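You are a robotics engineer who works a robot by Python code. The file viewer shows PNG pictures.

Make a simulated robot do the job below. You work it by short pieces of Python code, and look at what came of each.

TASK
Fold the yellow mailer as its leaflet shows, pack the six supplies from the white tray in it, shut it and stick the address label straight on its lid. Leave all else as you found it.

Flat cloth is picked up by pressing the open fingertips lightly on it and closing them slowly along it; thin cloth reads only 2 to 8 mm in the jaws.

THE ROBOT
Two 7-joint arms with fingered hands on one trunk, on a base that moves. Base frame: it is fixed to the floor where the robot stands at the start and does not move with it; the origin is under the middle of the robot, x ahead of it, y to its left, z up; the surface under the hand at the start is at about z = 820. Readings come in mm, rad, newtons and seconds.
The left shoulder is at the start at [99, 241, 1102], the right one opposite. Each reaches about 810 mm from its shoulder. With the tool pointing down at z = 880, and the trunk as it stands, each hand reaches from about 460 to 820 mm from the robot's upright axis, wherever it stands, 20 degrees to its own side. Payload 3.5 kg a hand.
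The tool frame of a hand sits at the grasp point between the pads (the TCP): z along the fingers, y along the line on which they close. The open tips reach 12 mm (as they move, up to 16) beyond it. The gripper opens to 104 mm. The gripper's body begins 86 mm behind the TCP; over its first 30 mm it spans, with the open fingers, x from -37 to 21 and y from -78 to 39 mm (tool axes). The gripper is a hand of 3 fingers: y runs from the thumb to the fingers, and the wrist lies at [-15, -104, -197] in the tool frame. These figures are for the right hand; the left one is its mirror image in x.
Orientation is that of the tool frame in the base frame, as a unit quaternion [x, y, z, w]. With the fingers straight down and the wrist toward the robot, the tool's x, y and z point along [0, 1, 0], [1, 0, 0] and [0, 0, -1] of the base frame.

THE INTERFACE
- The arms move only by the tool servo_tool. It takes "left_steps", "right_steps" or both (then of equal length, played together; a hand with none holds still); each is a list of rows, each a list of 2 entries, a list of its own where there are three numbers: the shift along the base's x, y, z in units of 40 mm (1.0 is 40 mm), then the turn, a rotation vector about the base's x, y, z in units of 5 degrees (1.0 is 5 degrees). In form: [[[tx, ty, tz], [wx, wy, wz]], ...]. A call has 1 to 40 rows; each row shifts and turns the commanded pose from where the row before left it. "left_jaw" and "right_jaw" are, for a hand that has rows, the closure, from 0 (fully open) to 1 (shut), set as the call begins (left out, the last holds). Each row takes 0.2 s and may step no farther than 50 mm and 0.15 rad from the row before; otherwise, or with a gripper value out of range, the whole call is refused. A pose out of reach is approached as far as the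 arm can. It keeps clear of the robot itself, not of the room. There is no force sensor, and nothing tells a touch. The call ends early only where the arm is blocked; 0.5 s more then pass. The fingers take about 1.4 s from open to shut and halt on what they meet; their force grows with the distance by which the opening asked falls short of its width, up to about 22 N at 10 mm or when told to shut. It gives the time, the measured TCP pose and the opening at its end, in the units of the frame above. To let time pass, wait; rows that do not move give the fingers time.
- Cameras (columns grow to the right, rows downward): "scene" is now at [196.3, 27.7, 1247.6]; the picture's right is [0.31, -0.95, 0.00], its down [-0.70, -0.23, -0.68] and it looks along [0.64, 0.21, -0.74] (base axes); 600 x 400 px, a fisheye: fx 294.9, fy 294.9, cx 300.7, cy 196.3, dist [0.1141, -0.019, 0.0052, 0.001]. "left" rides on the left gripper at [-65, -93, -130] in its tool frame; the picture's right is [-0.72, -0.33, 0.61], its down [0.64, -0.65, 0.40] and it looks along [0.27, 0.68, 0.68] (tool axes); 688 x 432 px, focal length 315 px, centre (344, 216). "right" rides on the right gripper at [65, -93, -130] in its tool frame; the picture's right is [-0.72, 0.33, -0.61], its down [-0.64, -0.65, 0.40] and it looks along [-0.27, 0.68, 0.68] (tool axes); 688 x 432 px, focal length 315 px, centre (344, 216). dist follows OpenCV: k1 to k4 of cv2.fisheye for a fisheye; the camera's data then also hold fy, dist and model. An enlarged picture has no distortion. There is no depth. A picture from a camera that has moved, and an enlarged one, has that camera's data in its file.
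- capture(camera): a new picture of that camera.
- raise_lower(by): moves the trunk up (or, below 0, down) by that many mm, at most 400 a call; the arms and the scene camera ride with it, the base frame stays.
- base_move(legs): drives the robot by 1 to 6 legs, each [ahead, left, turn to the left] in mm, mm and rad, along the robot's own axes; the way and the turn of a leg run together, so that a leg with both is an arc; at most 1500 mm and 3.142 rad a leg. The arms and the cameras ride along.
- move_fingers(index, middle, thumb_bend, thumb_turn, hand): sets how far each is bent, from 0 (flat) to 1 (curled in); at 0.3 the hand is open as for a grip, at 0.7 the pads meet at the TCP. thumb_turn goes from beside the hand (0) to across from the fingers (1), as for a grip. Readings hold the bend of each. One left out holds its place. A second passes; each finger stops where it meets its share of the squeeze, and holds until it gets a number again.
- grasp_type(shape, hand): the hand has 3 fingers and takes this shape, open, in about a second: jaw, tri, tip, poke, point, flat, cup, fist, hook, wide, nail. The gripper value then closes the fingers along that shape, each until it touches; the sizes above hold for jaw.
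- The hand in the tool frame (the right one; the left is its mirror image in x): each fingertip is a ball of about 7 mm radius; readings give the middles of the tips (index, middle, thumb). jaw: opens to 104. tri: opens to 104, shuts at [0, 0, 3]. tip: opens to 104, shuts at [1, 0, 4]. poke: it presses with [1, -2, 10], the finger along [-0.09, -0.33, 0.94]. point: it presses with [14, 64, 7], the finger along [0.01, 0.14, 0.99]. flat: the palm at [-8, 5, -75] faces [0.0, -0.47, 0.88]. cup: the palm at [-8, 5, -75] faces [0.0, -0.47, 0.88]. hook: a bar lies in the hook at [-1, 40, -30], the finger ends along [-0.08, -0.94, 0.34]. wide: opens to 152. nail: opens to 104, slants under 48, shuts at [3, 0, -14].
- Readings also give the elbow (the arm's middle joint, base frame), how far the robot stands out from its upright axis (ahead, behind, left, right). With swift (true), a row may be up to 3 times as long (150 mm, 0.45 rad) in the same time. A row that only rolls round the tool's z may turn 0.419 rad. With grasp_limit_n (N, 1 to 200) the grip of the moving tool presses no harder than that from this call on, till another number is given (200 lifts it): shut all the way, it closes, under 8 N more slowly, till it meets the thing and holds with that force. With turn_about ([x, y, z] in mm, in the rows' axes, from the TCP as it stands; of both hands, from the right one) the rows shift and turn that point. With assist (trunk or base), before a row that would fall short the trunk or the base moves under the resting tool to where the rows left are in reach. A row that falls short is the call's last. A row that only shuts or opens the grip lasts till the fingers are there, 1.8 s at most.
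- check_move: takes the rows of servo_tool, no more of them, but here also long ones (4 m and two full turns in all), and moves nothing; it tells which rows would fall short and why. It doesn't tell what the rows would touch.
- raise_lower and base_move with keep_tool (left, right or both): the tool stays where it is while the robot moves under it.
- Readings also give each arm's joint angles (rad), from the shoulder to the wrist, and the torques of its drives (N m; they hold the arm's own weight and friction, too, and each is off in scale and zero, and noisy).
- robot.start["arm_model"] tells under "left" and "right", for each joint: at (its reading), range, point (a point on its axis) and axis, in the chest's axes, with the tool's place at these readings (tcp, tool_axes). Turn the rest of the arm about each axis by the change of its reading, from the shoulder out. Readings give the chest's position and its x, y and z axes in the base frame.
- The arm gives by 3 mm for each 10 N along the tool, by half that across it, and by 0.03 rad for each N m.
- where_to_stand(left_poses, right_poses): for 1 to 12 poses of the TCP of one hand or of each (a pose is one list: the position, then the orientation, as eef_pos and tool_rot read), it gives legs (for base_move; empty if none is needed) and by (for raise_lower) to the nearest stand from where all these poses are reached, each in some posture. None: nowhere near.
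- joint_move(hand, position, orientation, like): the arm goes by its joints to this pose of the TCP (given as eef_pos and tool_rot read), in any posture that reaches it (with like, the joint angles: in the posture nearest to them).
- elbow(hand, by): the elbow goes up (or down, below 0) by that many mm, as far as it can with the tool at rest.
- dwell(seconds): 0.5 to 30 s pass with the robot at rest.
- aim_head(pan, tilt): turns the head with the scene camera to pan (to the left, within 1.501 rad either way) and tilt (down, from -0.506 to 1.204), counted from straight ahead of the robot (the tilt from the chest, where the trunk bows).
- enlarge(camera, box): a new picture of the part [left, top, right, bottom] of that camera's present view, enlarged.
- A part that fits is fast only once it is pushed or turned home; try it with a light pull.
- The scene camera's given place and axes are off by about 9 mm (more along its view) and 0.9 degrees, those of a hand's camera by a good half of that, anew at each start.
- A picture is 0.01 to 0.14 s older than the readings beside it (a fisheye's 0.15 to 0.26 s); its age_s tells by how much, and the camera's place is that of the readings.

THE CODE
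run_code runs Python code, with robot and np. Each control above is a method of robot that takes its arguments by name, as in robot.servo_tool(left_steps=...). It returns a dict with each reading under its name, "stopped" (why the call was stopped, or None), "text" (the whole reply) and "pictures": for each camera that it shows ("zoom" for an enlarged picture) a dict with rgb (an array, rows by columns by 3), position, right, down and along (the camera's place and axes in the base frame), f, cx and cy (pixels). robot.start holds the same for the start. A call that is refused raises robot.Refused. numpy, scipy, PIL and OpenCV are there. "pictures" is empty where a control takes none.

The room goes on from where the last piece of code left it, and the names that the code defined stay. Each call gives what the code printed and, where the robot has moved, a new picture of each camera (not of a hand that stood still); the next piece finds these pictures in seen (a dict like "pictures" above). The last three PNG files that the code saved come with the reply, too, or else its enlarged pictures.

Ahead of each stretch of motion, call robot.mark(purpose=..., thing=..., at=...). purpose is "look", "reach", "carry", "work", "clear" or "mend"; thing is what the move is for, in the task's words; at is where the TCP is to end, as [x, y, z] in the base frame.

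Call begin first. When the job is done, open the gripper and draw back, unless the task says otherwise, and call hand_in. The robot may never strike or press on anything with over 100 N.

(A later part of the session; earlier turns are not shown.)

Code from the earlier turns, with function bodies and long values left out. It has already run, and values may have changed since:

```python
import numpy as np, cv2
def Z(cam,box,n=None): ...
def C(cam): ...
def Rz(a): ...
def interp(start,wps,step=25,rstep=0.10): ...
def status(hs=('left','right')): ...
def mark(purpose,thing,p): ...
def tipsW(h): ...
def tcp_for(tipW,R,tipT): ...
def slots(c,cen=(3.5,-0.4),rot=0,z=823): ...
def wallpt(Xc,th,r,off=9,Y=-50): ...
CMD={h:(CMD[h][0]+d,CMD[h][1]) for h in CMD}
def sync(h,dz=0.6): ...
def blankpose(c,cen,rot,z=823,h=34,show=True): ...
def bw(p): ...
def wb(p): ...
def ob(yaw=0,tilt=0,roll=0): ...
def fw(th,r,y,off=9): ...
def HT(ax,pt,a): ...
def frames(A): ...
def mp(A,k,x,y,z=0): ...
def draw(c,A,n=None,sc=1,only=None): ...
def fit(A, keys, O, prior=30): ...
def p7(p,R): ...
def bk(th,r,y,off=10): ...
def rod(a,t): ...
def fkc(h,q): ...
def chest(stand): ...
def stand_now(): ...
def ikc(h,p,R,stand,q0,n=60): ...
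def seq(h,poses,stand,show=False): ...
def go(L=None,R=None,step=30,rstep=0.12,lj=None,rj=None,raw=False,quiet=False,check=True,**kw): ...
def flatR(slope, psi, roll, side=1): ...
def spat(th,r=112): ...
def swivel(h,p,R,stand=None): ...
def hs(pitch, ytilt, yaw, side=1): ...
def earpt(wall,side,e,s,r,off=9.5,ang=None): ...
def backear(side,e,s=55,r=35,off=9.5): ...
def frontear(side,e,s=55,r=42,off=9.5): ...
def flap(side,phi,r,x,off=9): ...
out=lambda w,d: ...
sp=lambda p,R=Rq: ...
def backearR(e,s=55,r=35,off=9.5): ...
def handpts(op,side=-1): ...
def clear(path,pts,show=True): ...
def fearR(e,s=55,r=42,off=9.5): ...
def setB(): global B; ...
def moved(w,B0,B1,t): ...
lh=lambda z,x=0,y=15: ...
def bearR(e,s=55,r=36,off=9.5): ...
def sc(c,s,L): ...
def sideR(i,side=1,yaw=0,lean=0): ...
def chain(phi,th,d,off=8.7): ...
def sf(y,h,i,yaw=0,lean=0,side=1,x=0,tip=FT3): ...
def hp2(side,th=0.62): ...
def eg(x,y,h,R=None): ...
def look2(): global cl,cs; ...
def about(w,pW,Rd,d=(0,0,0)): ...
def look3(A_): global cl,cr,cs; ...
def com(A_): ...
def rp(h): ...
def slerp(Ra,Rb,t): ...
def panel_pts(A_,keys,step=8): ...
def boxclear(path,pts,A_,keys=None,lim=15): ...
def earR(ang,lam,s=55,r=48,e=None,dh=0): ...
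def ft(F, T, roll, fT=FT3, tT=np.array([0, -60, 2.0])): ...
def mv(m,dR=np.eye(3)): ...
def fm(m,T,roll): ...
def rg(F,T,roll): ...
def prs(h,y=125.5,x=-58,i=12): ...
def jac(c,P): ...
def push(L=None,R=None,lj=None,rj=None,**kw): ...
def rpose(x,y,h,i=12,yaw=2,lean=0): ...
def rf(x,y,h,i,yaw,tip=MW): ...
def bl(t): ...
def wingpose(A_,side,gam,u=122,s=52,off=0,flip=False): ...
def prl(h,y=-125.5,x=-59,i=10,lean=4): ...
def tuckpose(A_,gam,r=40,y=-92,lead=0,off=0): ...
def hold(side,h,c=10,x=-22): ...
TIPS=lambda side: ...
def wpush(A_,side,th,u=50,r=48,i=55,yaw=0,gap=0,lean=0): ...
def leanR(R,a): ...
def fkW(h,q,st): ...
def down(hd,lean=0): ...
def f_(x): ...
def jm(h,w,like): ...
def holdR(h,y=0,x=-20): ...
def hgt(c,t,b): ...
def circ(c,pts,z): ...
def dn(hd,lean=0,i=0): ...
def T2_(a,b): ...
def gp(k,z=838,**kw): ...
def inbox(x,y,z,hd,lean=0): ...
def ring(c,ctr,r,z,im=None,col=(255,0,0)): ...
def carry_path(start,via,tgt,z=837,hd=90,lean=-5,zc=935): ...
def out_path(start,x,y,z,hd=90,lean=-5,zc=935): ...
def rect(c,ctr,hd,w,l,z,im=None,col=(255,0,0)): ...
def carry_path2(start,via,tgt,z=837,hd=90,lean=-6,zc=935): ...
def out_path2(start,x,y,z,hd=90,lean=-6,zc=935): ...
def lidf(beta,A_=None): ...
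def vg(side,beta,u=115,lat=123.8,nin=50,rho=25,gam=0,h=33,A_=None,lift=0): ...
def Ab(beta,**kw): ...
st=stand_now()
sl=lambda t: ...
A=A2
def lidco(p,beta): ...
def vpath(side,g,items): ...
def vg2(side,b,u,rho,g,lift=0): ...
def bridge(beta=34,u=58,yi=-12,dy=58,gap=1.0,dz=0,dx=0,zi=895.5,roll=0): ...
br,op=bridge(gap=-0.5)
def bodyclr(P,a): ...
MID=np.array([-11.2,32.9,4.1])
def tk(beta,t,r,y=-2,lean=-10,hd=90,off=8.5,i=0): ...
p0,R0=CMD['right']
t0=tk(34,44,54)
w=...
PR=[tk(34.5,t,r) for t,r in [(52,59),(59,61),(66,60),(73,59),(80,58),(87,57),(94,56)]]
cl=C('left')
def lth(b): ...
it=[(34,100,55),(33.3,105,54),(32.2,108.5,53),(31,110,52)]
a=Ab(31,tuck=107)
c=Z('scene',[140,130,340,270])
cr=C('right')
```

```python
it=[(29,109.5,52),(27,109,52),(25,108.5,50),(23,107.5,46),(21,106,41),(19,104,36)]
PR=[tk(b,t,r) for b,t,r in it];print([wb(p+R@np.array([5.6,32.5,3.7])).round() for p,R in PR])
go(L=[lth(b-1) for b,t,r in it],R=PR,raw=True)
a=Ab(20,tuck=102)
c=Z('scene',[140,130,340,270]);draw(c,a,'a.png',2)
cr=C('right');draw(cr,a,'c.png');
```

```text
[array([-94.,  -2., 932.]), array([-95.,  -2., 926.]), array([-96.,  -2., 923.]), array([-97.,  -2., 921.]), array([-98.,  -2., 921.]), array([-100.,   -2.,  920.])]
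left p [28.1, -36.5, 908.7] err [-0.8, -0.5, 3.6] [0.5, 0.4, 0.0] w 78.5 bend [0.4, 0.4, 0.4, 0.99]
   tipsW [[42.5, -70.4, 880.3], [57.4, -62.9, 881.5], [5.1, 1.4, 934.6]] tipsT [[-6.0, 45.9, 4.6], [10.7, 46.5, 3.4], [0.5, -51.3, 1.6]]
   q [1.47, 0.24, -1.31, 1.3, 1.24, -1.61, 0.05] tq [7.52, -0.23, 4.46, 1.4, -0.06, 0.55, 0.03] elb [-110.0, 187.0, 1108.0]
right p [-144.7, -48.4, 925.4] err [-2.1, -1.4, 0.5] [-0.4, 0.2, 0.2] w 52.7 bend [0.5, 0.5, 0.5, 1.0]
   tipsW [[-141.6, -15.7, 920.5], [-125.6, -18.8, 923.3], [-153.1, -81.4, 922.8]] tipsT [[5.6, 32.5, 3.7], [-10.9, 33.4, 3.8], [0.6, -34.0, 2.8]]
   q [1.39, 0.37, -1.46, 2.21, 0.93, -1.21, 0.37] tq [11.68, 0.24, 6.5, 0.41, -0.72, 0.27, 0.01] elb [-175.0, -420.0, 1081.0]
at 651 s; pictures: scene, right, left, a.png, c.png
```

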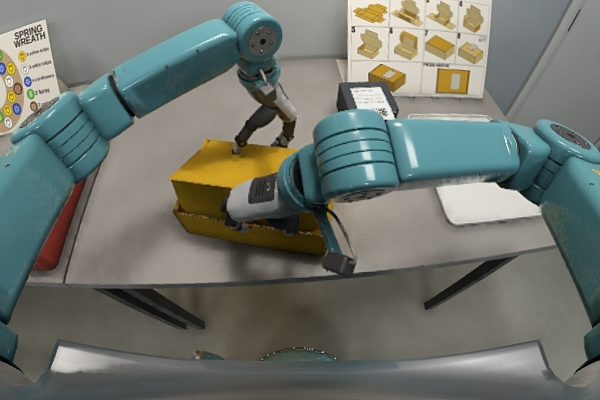

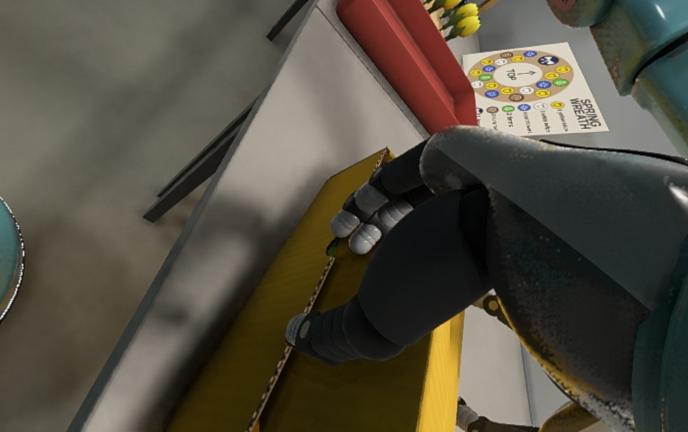

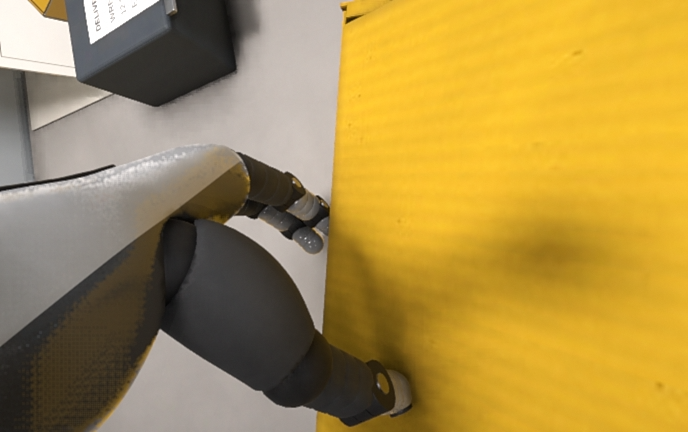

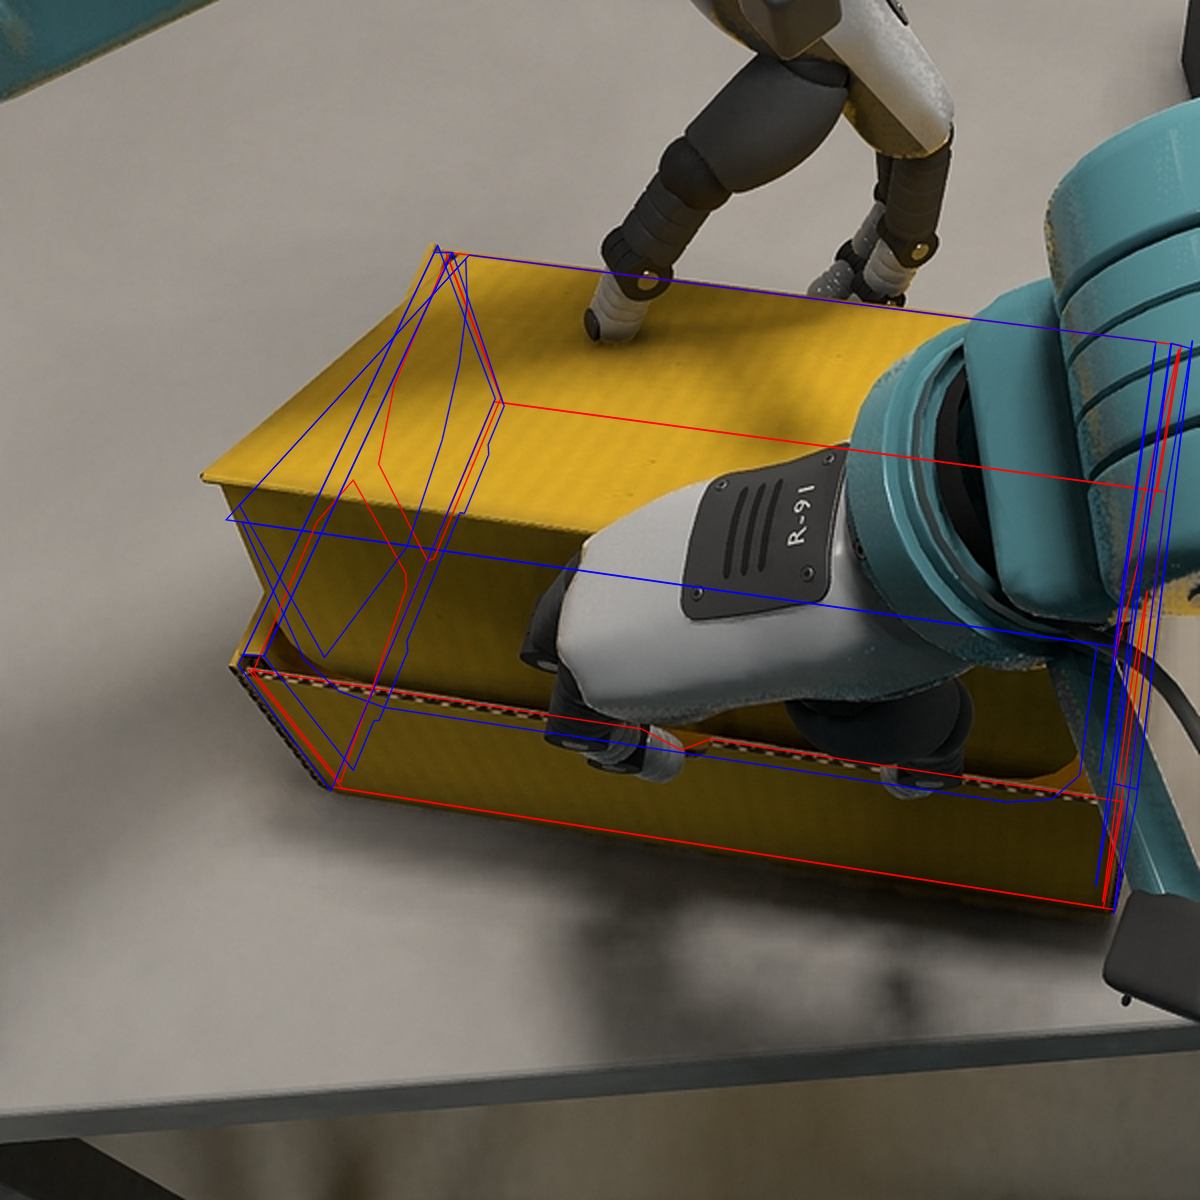

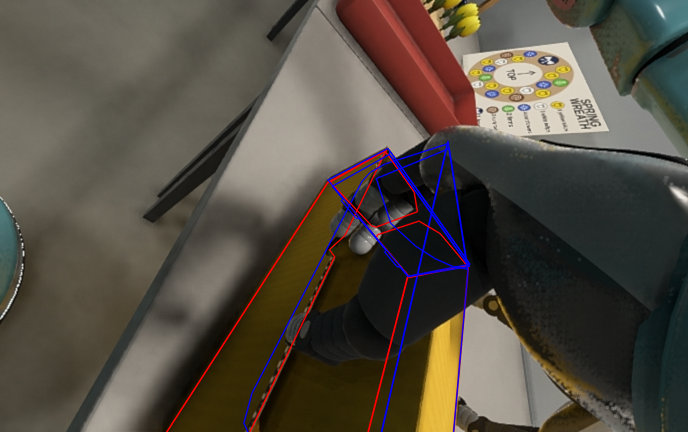

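```python
def lp(beta,u=146,y=12,off=7.5,lean=-4):
    O,d,n,yy=lidf(beta);R=dn(90+A['yaw'],lean)
    return (O+u*d+y*yy+off*n-R@MID,R)
p0,R0=CMD['right'];RB=Rz(A['yaw'])
top_=lp(23.5,off=20)
PR=[(p0+RB@[-5,0,0],R0),(p0+RB@[-11,0,1],R0),(p0+RB@[-14,0,14],R0),(p0+RB@[-12,3,42],slerp(R0,top_[1],0.3)),(p0+RB@[2,8,62],slerp(R0,top_[1],0.7)),(0.5*(p0+RB@[2,8,62]+top_[0])+[0,0,4],top_[1]),top_]
boxclear(PR[2:],handpts(52,-1),Ab(23.5,tuck=98),lim=15);print(np.round(seq('right',PR,st),2))
mark('reach','mailer lid',lp(20)[0])
go(R=PR,raw=True);status(('left',))
a=Ab(20,tuck=98)
c=Z('scene',[140,130,340,270]);draw(c,a,'a.png',2)
cr=C('right');draw(cr,a,'c.png');
```

```text
5 {'lid': (3, 'idx', 4), 'tuck': (3, 'idx', 4)}
[0.29 0.28 0.26 0.28 0.36 0.44 0.51]
right p [-101.2, -43.6, 984.6] err [-1.8, -0.0, 0.2] [-0.4, 0.2, 0.1] w 52.4 bend [0.5, 0.5, 0.5, 1.0]
   tipsW [[-98.5, -10.8, 980.3], [-81.4, -14.9, 981.1], [-109.9, -76.5, 982.1]] tipsT [[5.6, 32.5, 3.7], [-12.0, 32.7, 4.0], [0.6, -34.0, 2.8]]
   q [1.48, 0.34, -1.3, 2.0, 1.26, -1.22, 0.19] tq [11.66, 0.09, 6.3, 1.32, -0.15, 0.63, 0.11] elb [-164.0, -413.0, 1114.0]
left p [27.9, -37.5, 908.8] err [-1.1, -1.4, 3.7] [0.7, 0.5, 0.0] w 77.0 bend [0.4, 0.4, 0.41, 0.99]
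   tipsW [[42.1, -71.3, 880.2], [57.0, -63.7, 881.5], [7.2, -1.4, 930.9]] tipsT [[-6.0, 45.9, 4.6], [10.7, 46.5, 3.4], [1.4, -46.9, 3.5]]
   q [1.47, 0.24, -1.31, 1.3, 1.24, -1.61, 0.05] tq [7.14, -1.05, 4.79, 1.68, 0.22, 0.95, 0.17] elb [-110.0, 187.0, 1108.0]
at 653 s; pictures: scene, right, a.png, c.png
```

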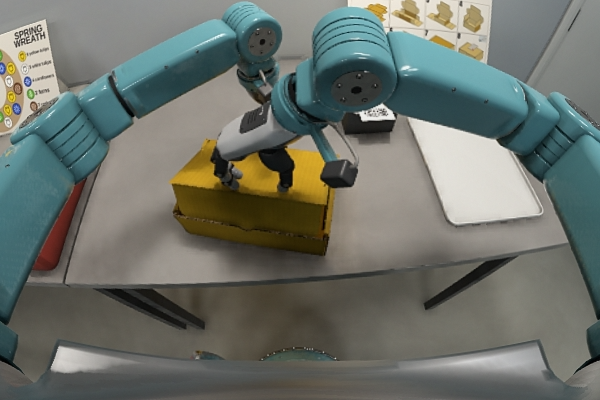

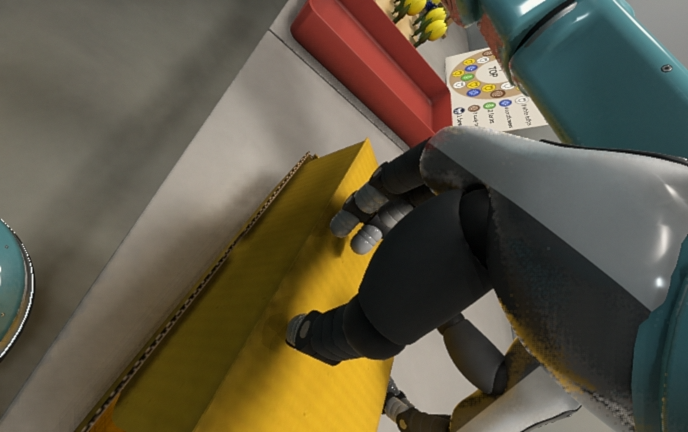

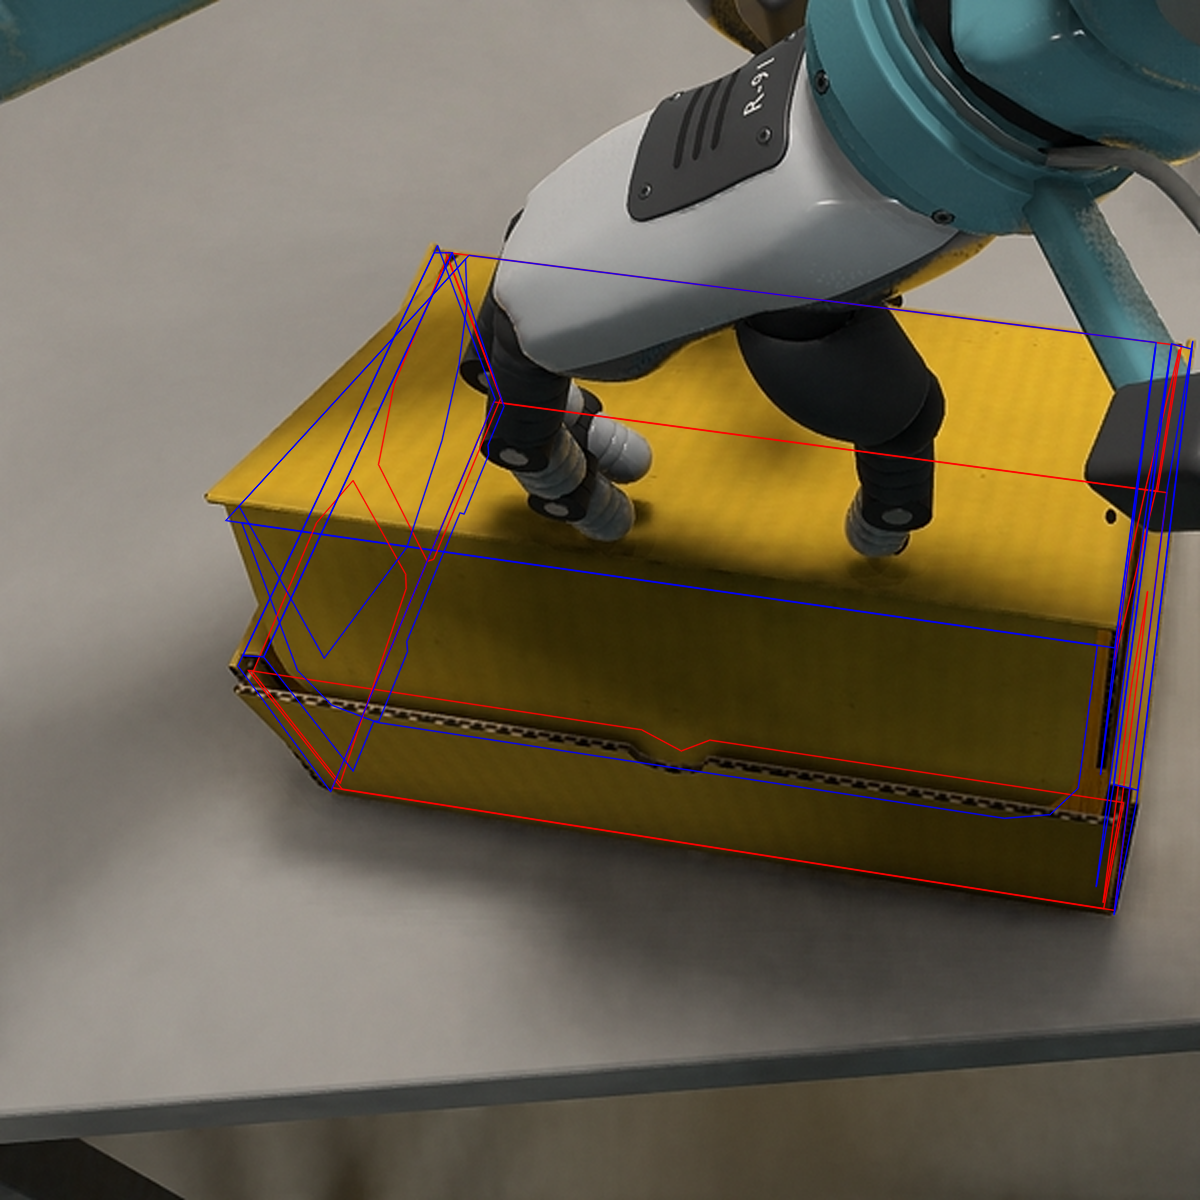

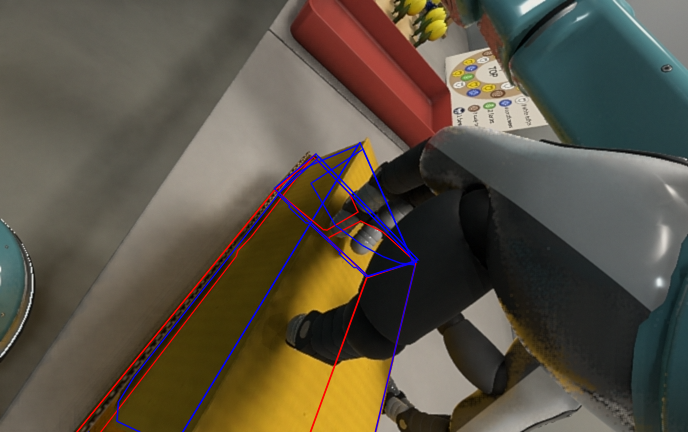

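```python
mark('work','mailer lid',lp(0)[0])
bs=[24,21,18,15,12,9,6,4,2.5]
PR=[lp(b,u=142) for b in bs]
PL=[CMD['left']]*4+[lth(b) for b in (20,22,24,26,26)]
go(L=PL,R=PR,raw=True)
print([wb(np.array(t)).round(1) for t in tipsW('right')])
a=Ab(2.5,tuck=90)
c=Z('scene',[140,130,340,270]);draw(c,a,'a.png',2)
cr=C('right');draw(cr,a,'c.png');
```

```text
left p [28.6, -36.6, 914.8] err [-0.4, -0.6, 1.9] [-0.0, 0.0, 0.0] w 79.2 bend [0.4, 0.4, 0.39, 0.99]
   tipsW [[43.1, -70.8, 886.8], [58.0, -63.3, 888.0], [7.1, -2.0, 935.7]] tipsT [[-6.0, 45.9, 4.6], [10.7, 46.5, 3.4], [0.0, -45.7, 3.4]]
   q [1.47, 0.25, -1.3, 1.32, 1.24, -1.61, 0.06] tq [9.86, -0.73, 7.13, 2.0, 0.06, 0.19, 0.06] elb [-104.0, 190.0, 1107.0]
right p [-116.2, -40.4, 923.3] err [-1.7, -0.7, 1.8] [-0.3, 0.1, 0.0] w 52.5 bend [0.5, 0.5, 0.5, 1.0]
   tipsW [[-114.4, -7.3, 919.8], [-96.3, -11.8, 919.9], [-125.0, -73.3, 920.7]] tipsT [[6.6, 32.6, 2.9], [-12.0, 32.7, 4.0], [0.6, -34.0, 2.8]]
   q [1.36, 0.36, -1.39, 2.04, 1.09, -1.15, 0.22] tq [10.31, -0.46, 4.94, 1.43, 0.1, 0.26, -0.03] elb [-175.0, -415.0, 1078.0]
[array([-77.5,  10.6, 919.8]), array([-58.9,  10.7, 919.9]), array([-71.5, -56. , 920.7])]
at 655 s; pictures: scene, right, left, a.png, c.png
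```

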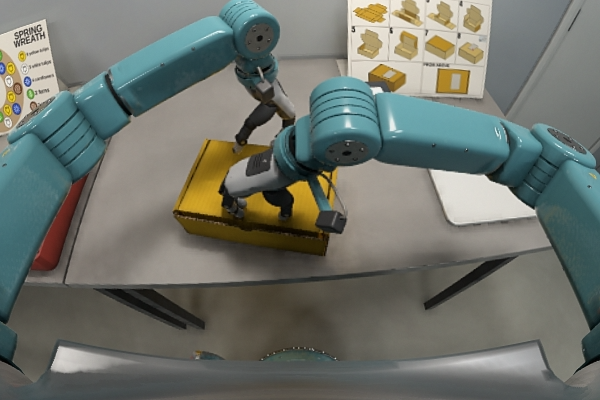

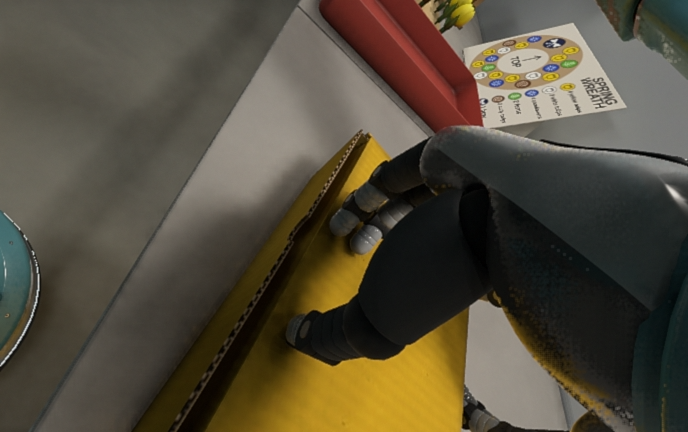

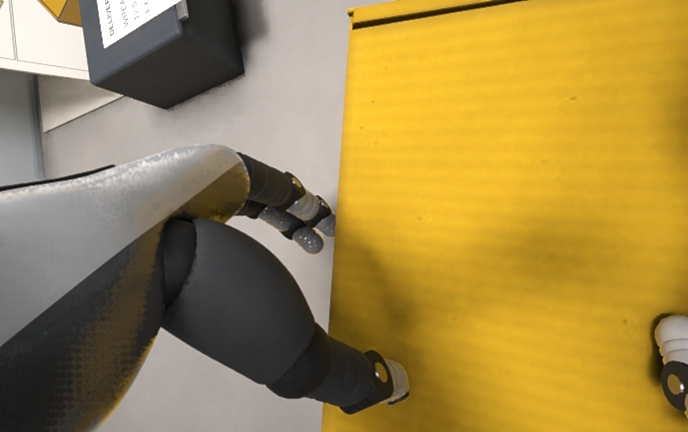

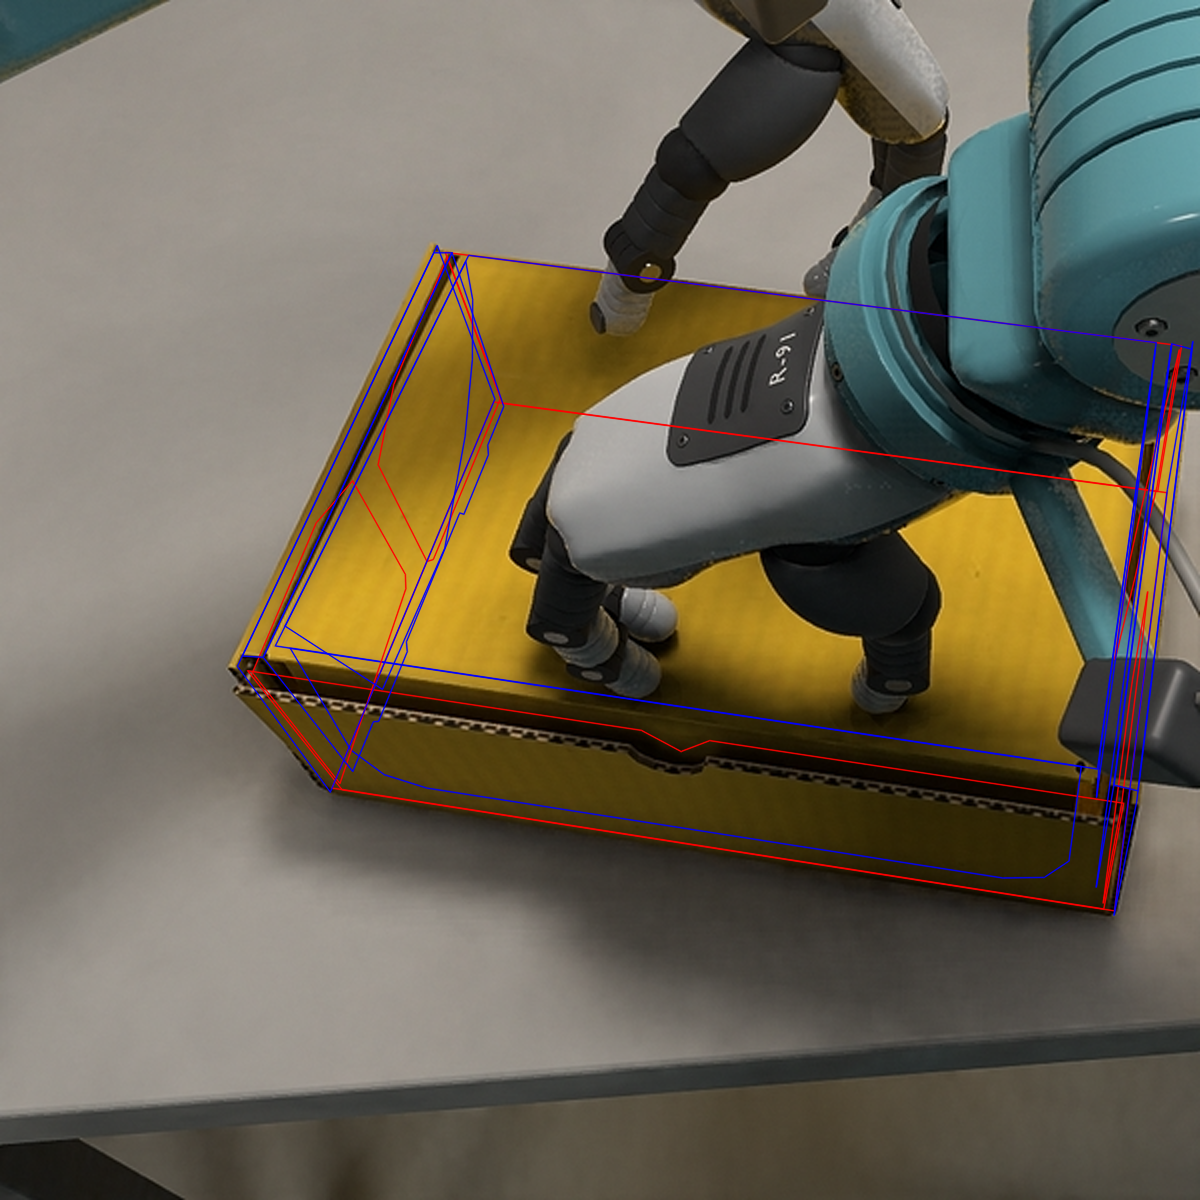

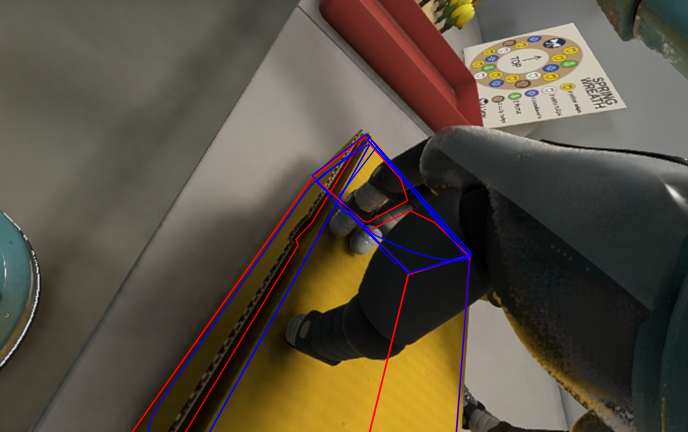

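```python
push(R=[lp(b,u=142) for b in (1,0,-1,-1.8)])
print([wb(np.array(t)).round(1) for t in tipsW('right')])
a=Ab(0,tuck=90)
c=Z('scene',[140,130,340,270]);draw(c,a,'a.png',2)
cl=C('left');draw(cl,a,'b.png');
cr=C('right');draw(cr,a,'c.png');
```

```text
right p [-115.3, -39.0, 913.3] err [-0.2, 0.5, 2.5] [-0.2, 0.1, 0.0] w 52.3 bend [0.51, 0.5, 0.5, 1.0]
   tipsW [[-112.8, -7.3, 909.9], [-97.2, -9.9, 909.8], [-124.1, -71.9, 910.6]] tipsT [[5.5, 31.4, 2.9], [-10.2, 32.7, 4.1], [0.6, -34.0, 2.8]]
   q [1.36, 0.36, -1.42, 2.03, 1.07, -1.12, 0.22] tq [10.2, 0.21, 4.73, 1.43, 0.0, 0.23, 0.01] elb [-178.0, -414.0, 1072.0]
[array([-75.9,  10.9, 909.9]), array([-60.2,  12.2, 909.8]), array([-71. , -54.5, 910.6])]
at 656 s; pictures: scene, right, a.png, b.png, c.png
```

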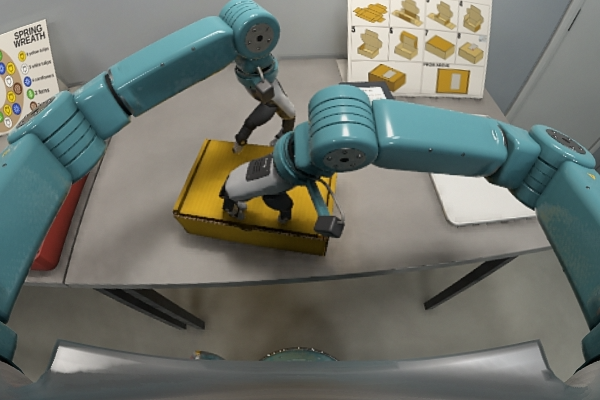

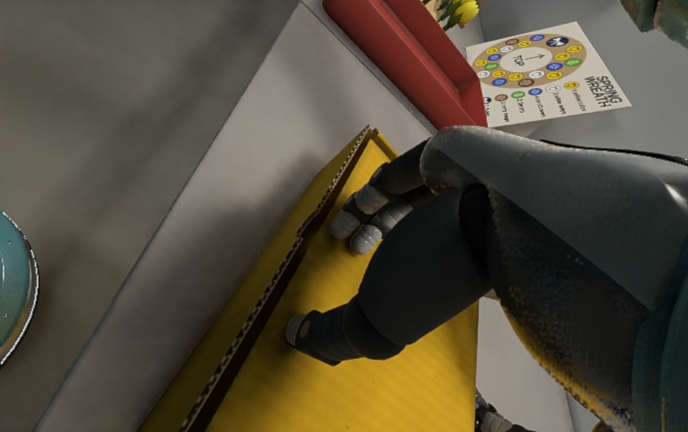

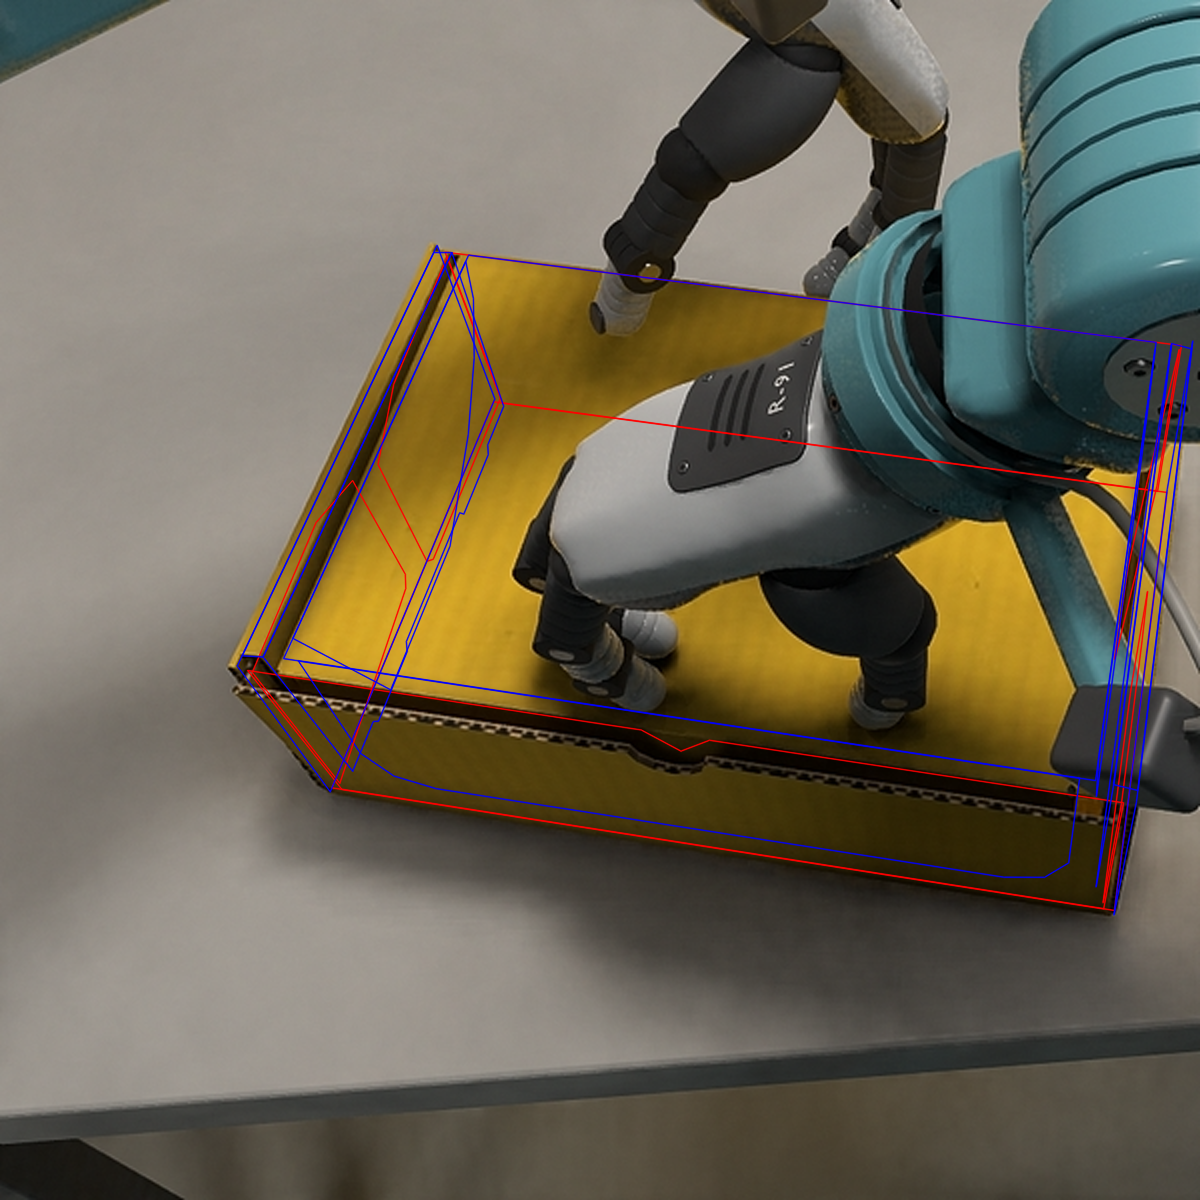

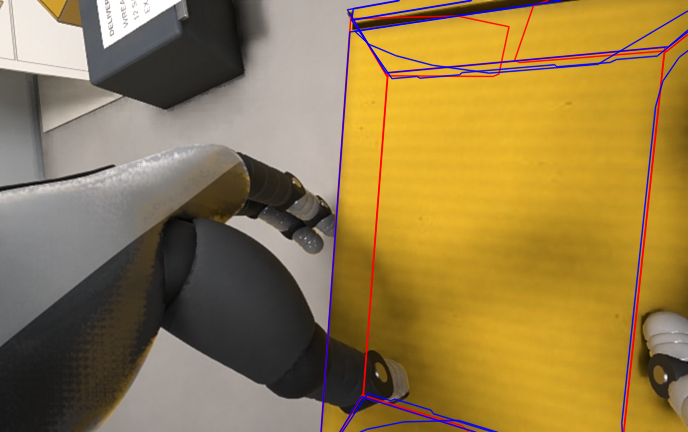

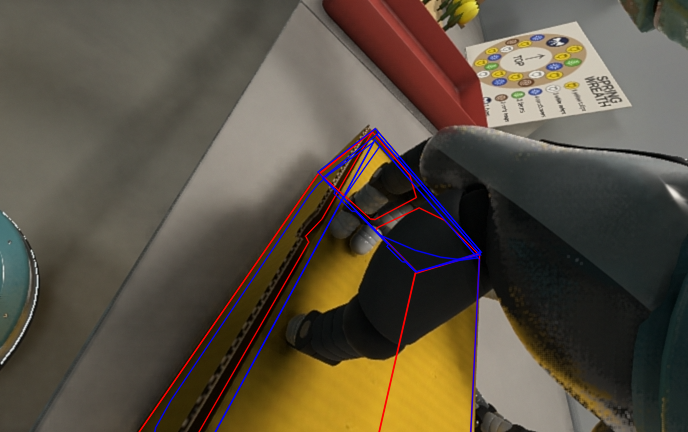

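```python
def fp(x,z,y=-22,lean=-12):
    R=dn(90+A['yaw'],lean);return (bw([x,y,z])-R@MID,R)
mark('reach','mailer front wall',fp(-102,893)[0])
PR=[lp(0,u=142),lp(2,u=142),lp(5,u=146),fp(-85,928,0,-8),fp(-108,918,-16),fp(-112,902),fp(-110,892)]
print(np.round(seq('right',PR,st),2))
go(R=PR,raw=True)
c=Z('scene',[140,130,340,270]);draw(c,a,'a.png',2)
cr=C('right');draw(cr,a,'c.png');
```

```text
[0.49 0.48 0.47 0.32 0.19 0.18 0.19]
Traceback (most recent call last):
  File "code324", line 6, in <module>
    go(R=PR,raw=True)
    ~~^^^^^^^^^^^^^^^
  File "code48", line 11, in go
    if 'fall short' in t: raise RuntimeError('not run: '+t)
                          ^^^^^^^^^^^^^^^^^^^^^^^^^^^^^^^^^
RuntimeError: not run: right hand would fall short: row 6 (row 6: the arm would meet the robot's body; short by 11.0 mm and 0.0 rad; another posture of the arm reaches the last pose; with assist the robot looks for a place from which the rows are in reach)
right fingertips at the last pose, as now bent (base frame): [[402.0, 361.0, 890.0], [417.0, 353.0, 893.0], [370.0, 304.0, 892.0]]
at 656 s; pictures: scene
```

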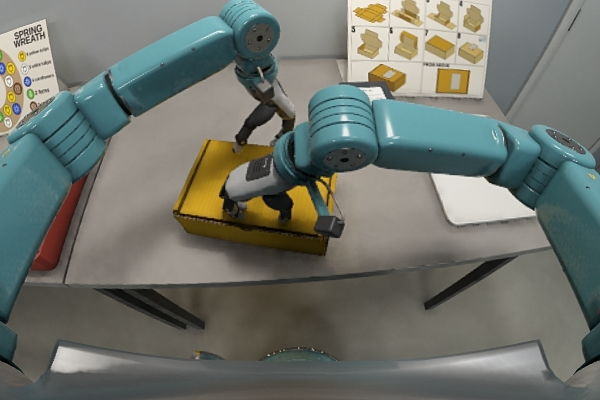

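```python
def fp(x,z,y=-4,lean=-2):
    R=dn(90+A['yaw'],lean);return (bw([x,y,z])-R@MID,R)
PR=[lp(0,u=142),lp(2,u=142),lp(5,u=146),fp(-85,928,6,-3),fp(-105,920,0),fp(-109,905),fp(-107,892)]
print(np.round(seq('right',PR,st),2))
go(R=PR,raw=True)
c=Z('scene',[140,130,340,270]);draw(c,a,'a.png',2)
cr=C('right');draw(cr,a,'c.png');
```

```text
[0.49 0.48 0.47 0.39 0.33 0.32 0.34]
right p [-167.8, -42.8, 896.0] err [-2.2, 0.4, 0.3] [-0.2, 0.1, 0.2] w 51.9 bend [0.5, 0.5, 0.5, 1.0]
   tipsW [[-165.6, -9.0, 892.0], [-149.9, -13.7, 892.1], [-176.6, -75.7, 893.3]] tipsT [[6.2, 33.4, 3.7], [-10.2, 32.7, 4.1], [0.6, -34.0, 2.8]]
   q [1.28, 0.39, -1.46, 2.19, 0.96, -1.16, 0.35] tq [10.27, -0.93, 5.62, 2.19, -0.17, 0.58, 0.09] elb [-188.0, -426.0, 1053.0]
at 658 s; pictures: scene, right, a.png, c.png
```

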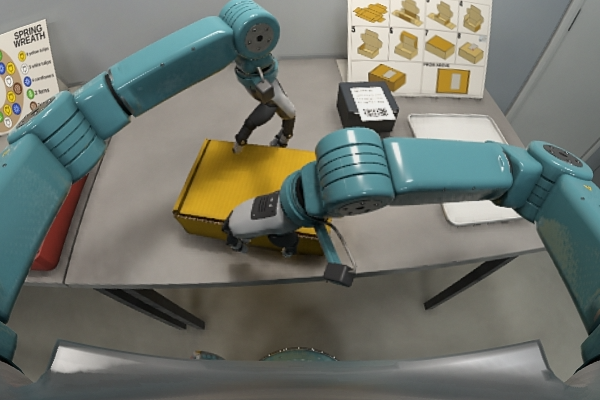

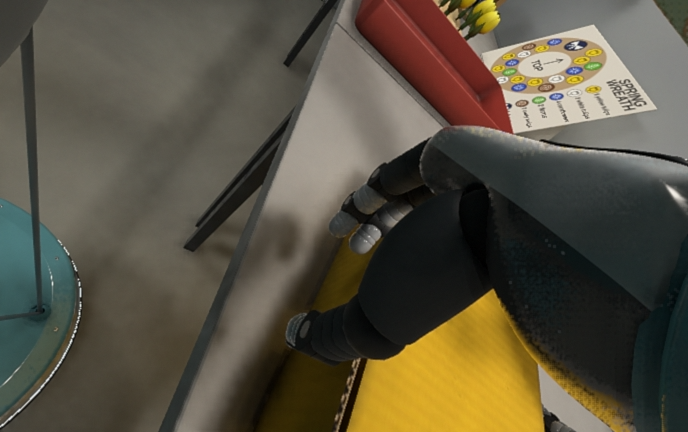

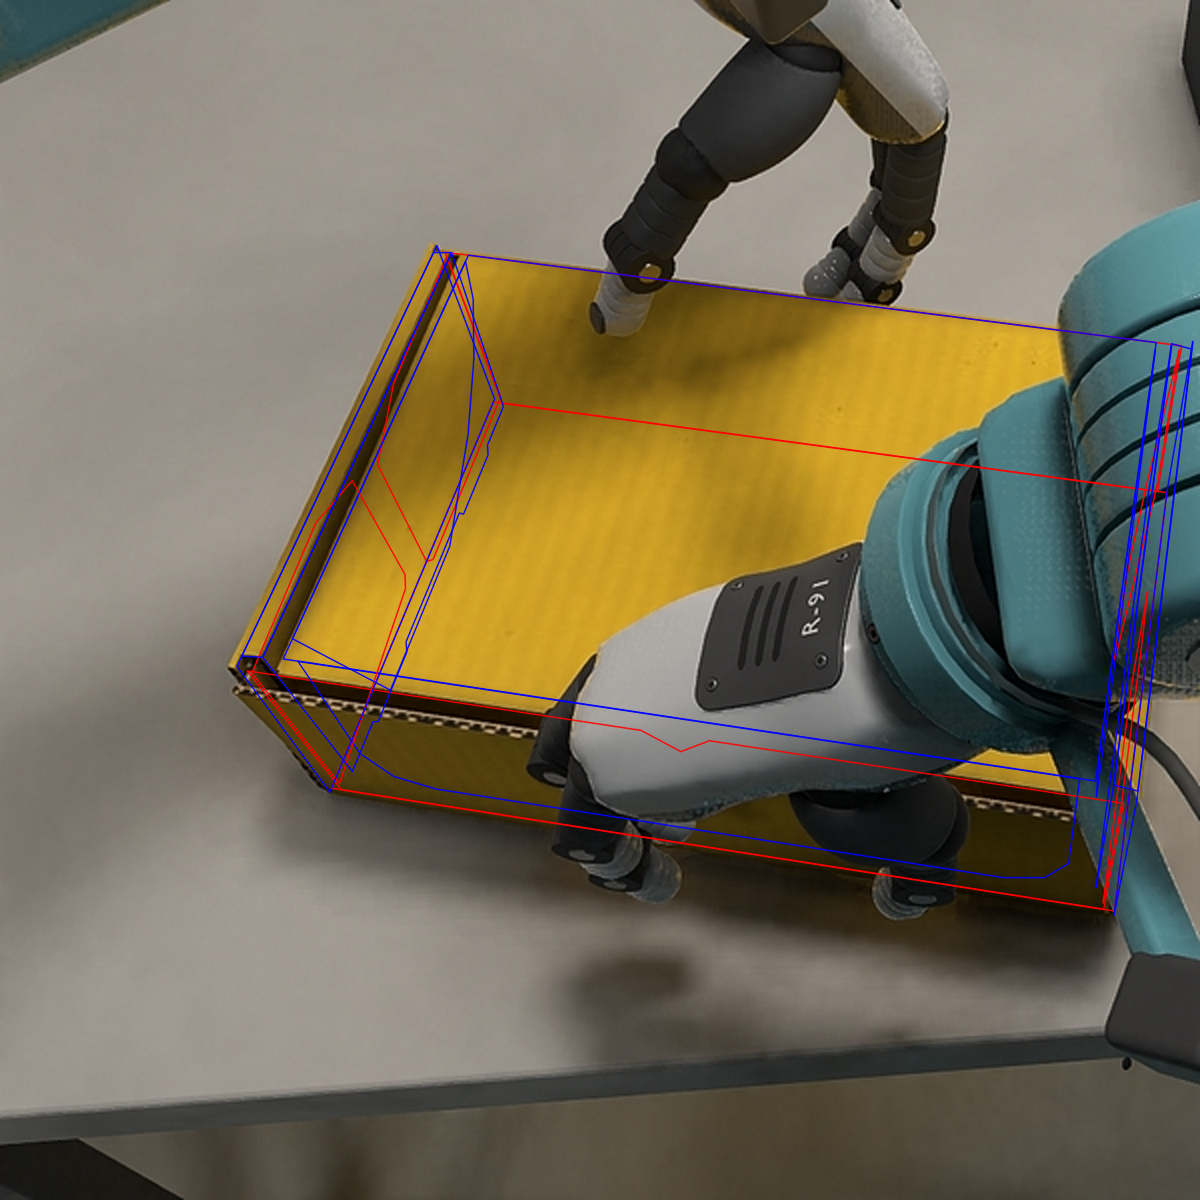

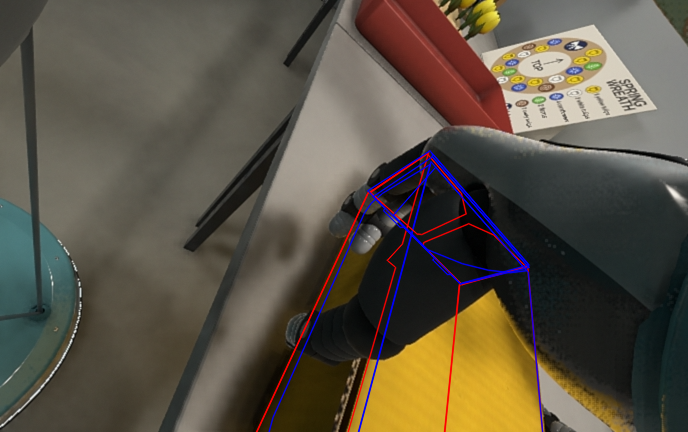

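```python
mark('work','mailer front wall',fp(-90,892)[0])
push(R=[fp(x,892) for x in (-101,-97,-94,-91.5,-89.5)])
print([wb(np.array(t)).round(1) for t in tipsW('right')]);status(('left',))
c=Z('scene',[140,130,340,270]);draw(c,a,'a.png',2)
cr=C('right');draw(cr,a,'c.png');
```

```text
right p [-150.7, -47.8, 895.6] err [-2.0, -0.3, -0.1] [-0.1, 0.1, 0.3] w 51.8 bend [0.5, 0.5, 0.5, 1.0]
   tipsW [[-148.5, -14.0, 891.6], [-132.8, -18.6, 891.8], [-159.4, -80.7, 892.9]] tipsT [[6.2, 33.4, 3.7], [-10.2, 32.7, 4.1], [0.6, -34.0, 2.8]]
   q [1.3, 0.4, -1.44, 2.14, 1.0, -1.13, 0.29] tq [11.71, 0.67, 6.28, 0.74, -0.69, 0.37, 0.03] elb [-188.0, -426.0, 1059.0]
[array([-108.9,   -4.3,  891.6]), array([-92.5,  -4.9, 891.8]), array([-103. ,  -71.7,  892.9])]
left p [29.0, -36.8, 915.0] err [0.0, -0.8, 2.1] [-0.1, -0.1, 0.3] w 79.7 bend [0.39, 0.4, 0.39, 0.99]
   tipsW [[44.8, -72.6, 887.1], [58.6, -63.3, 888.3], [7.3, -2.3, 935.8]] tipsT [[-6.0, 47.5, 3.5], [10.7, 46.5, 3.4], [0.0, -45.7, 3.4]]
   q [1.47, 0.25, -1.3, 1.32, 1.24, -1.61, 0.06] tq [9.4, -0.52, 6.57, 2.67, 0.35, -0.11, 0.02] elb [-108.0, 187.0, 1108.0]
at 660 s; pictures: scene, right, a.png, c.png
```

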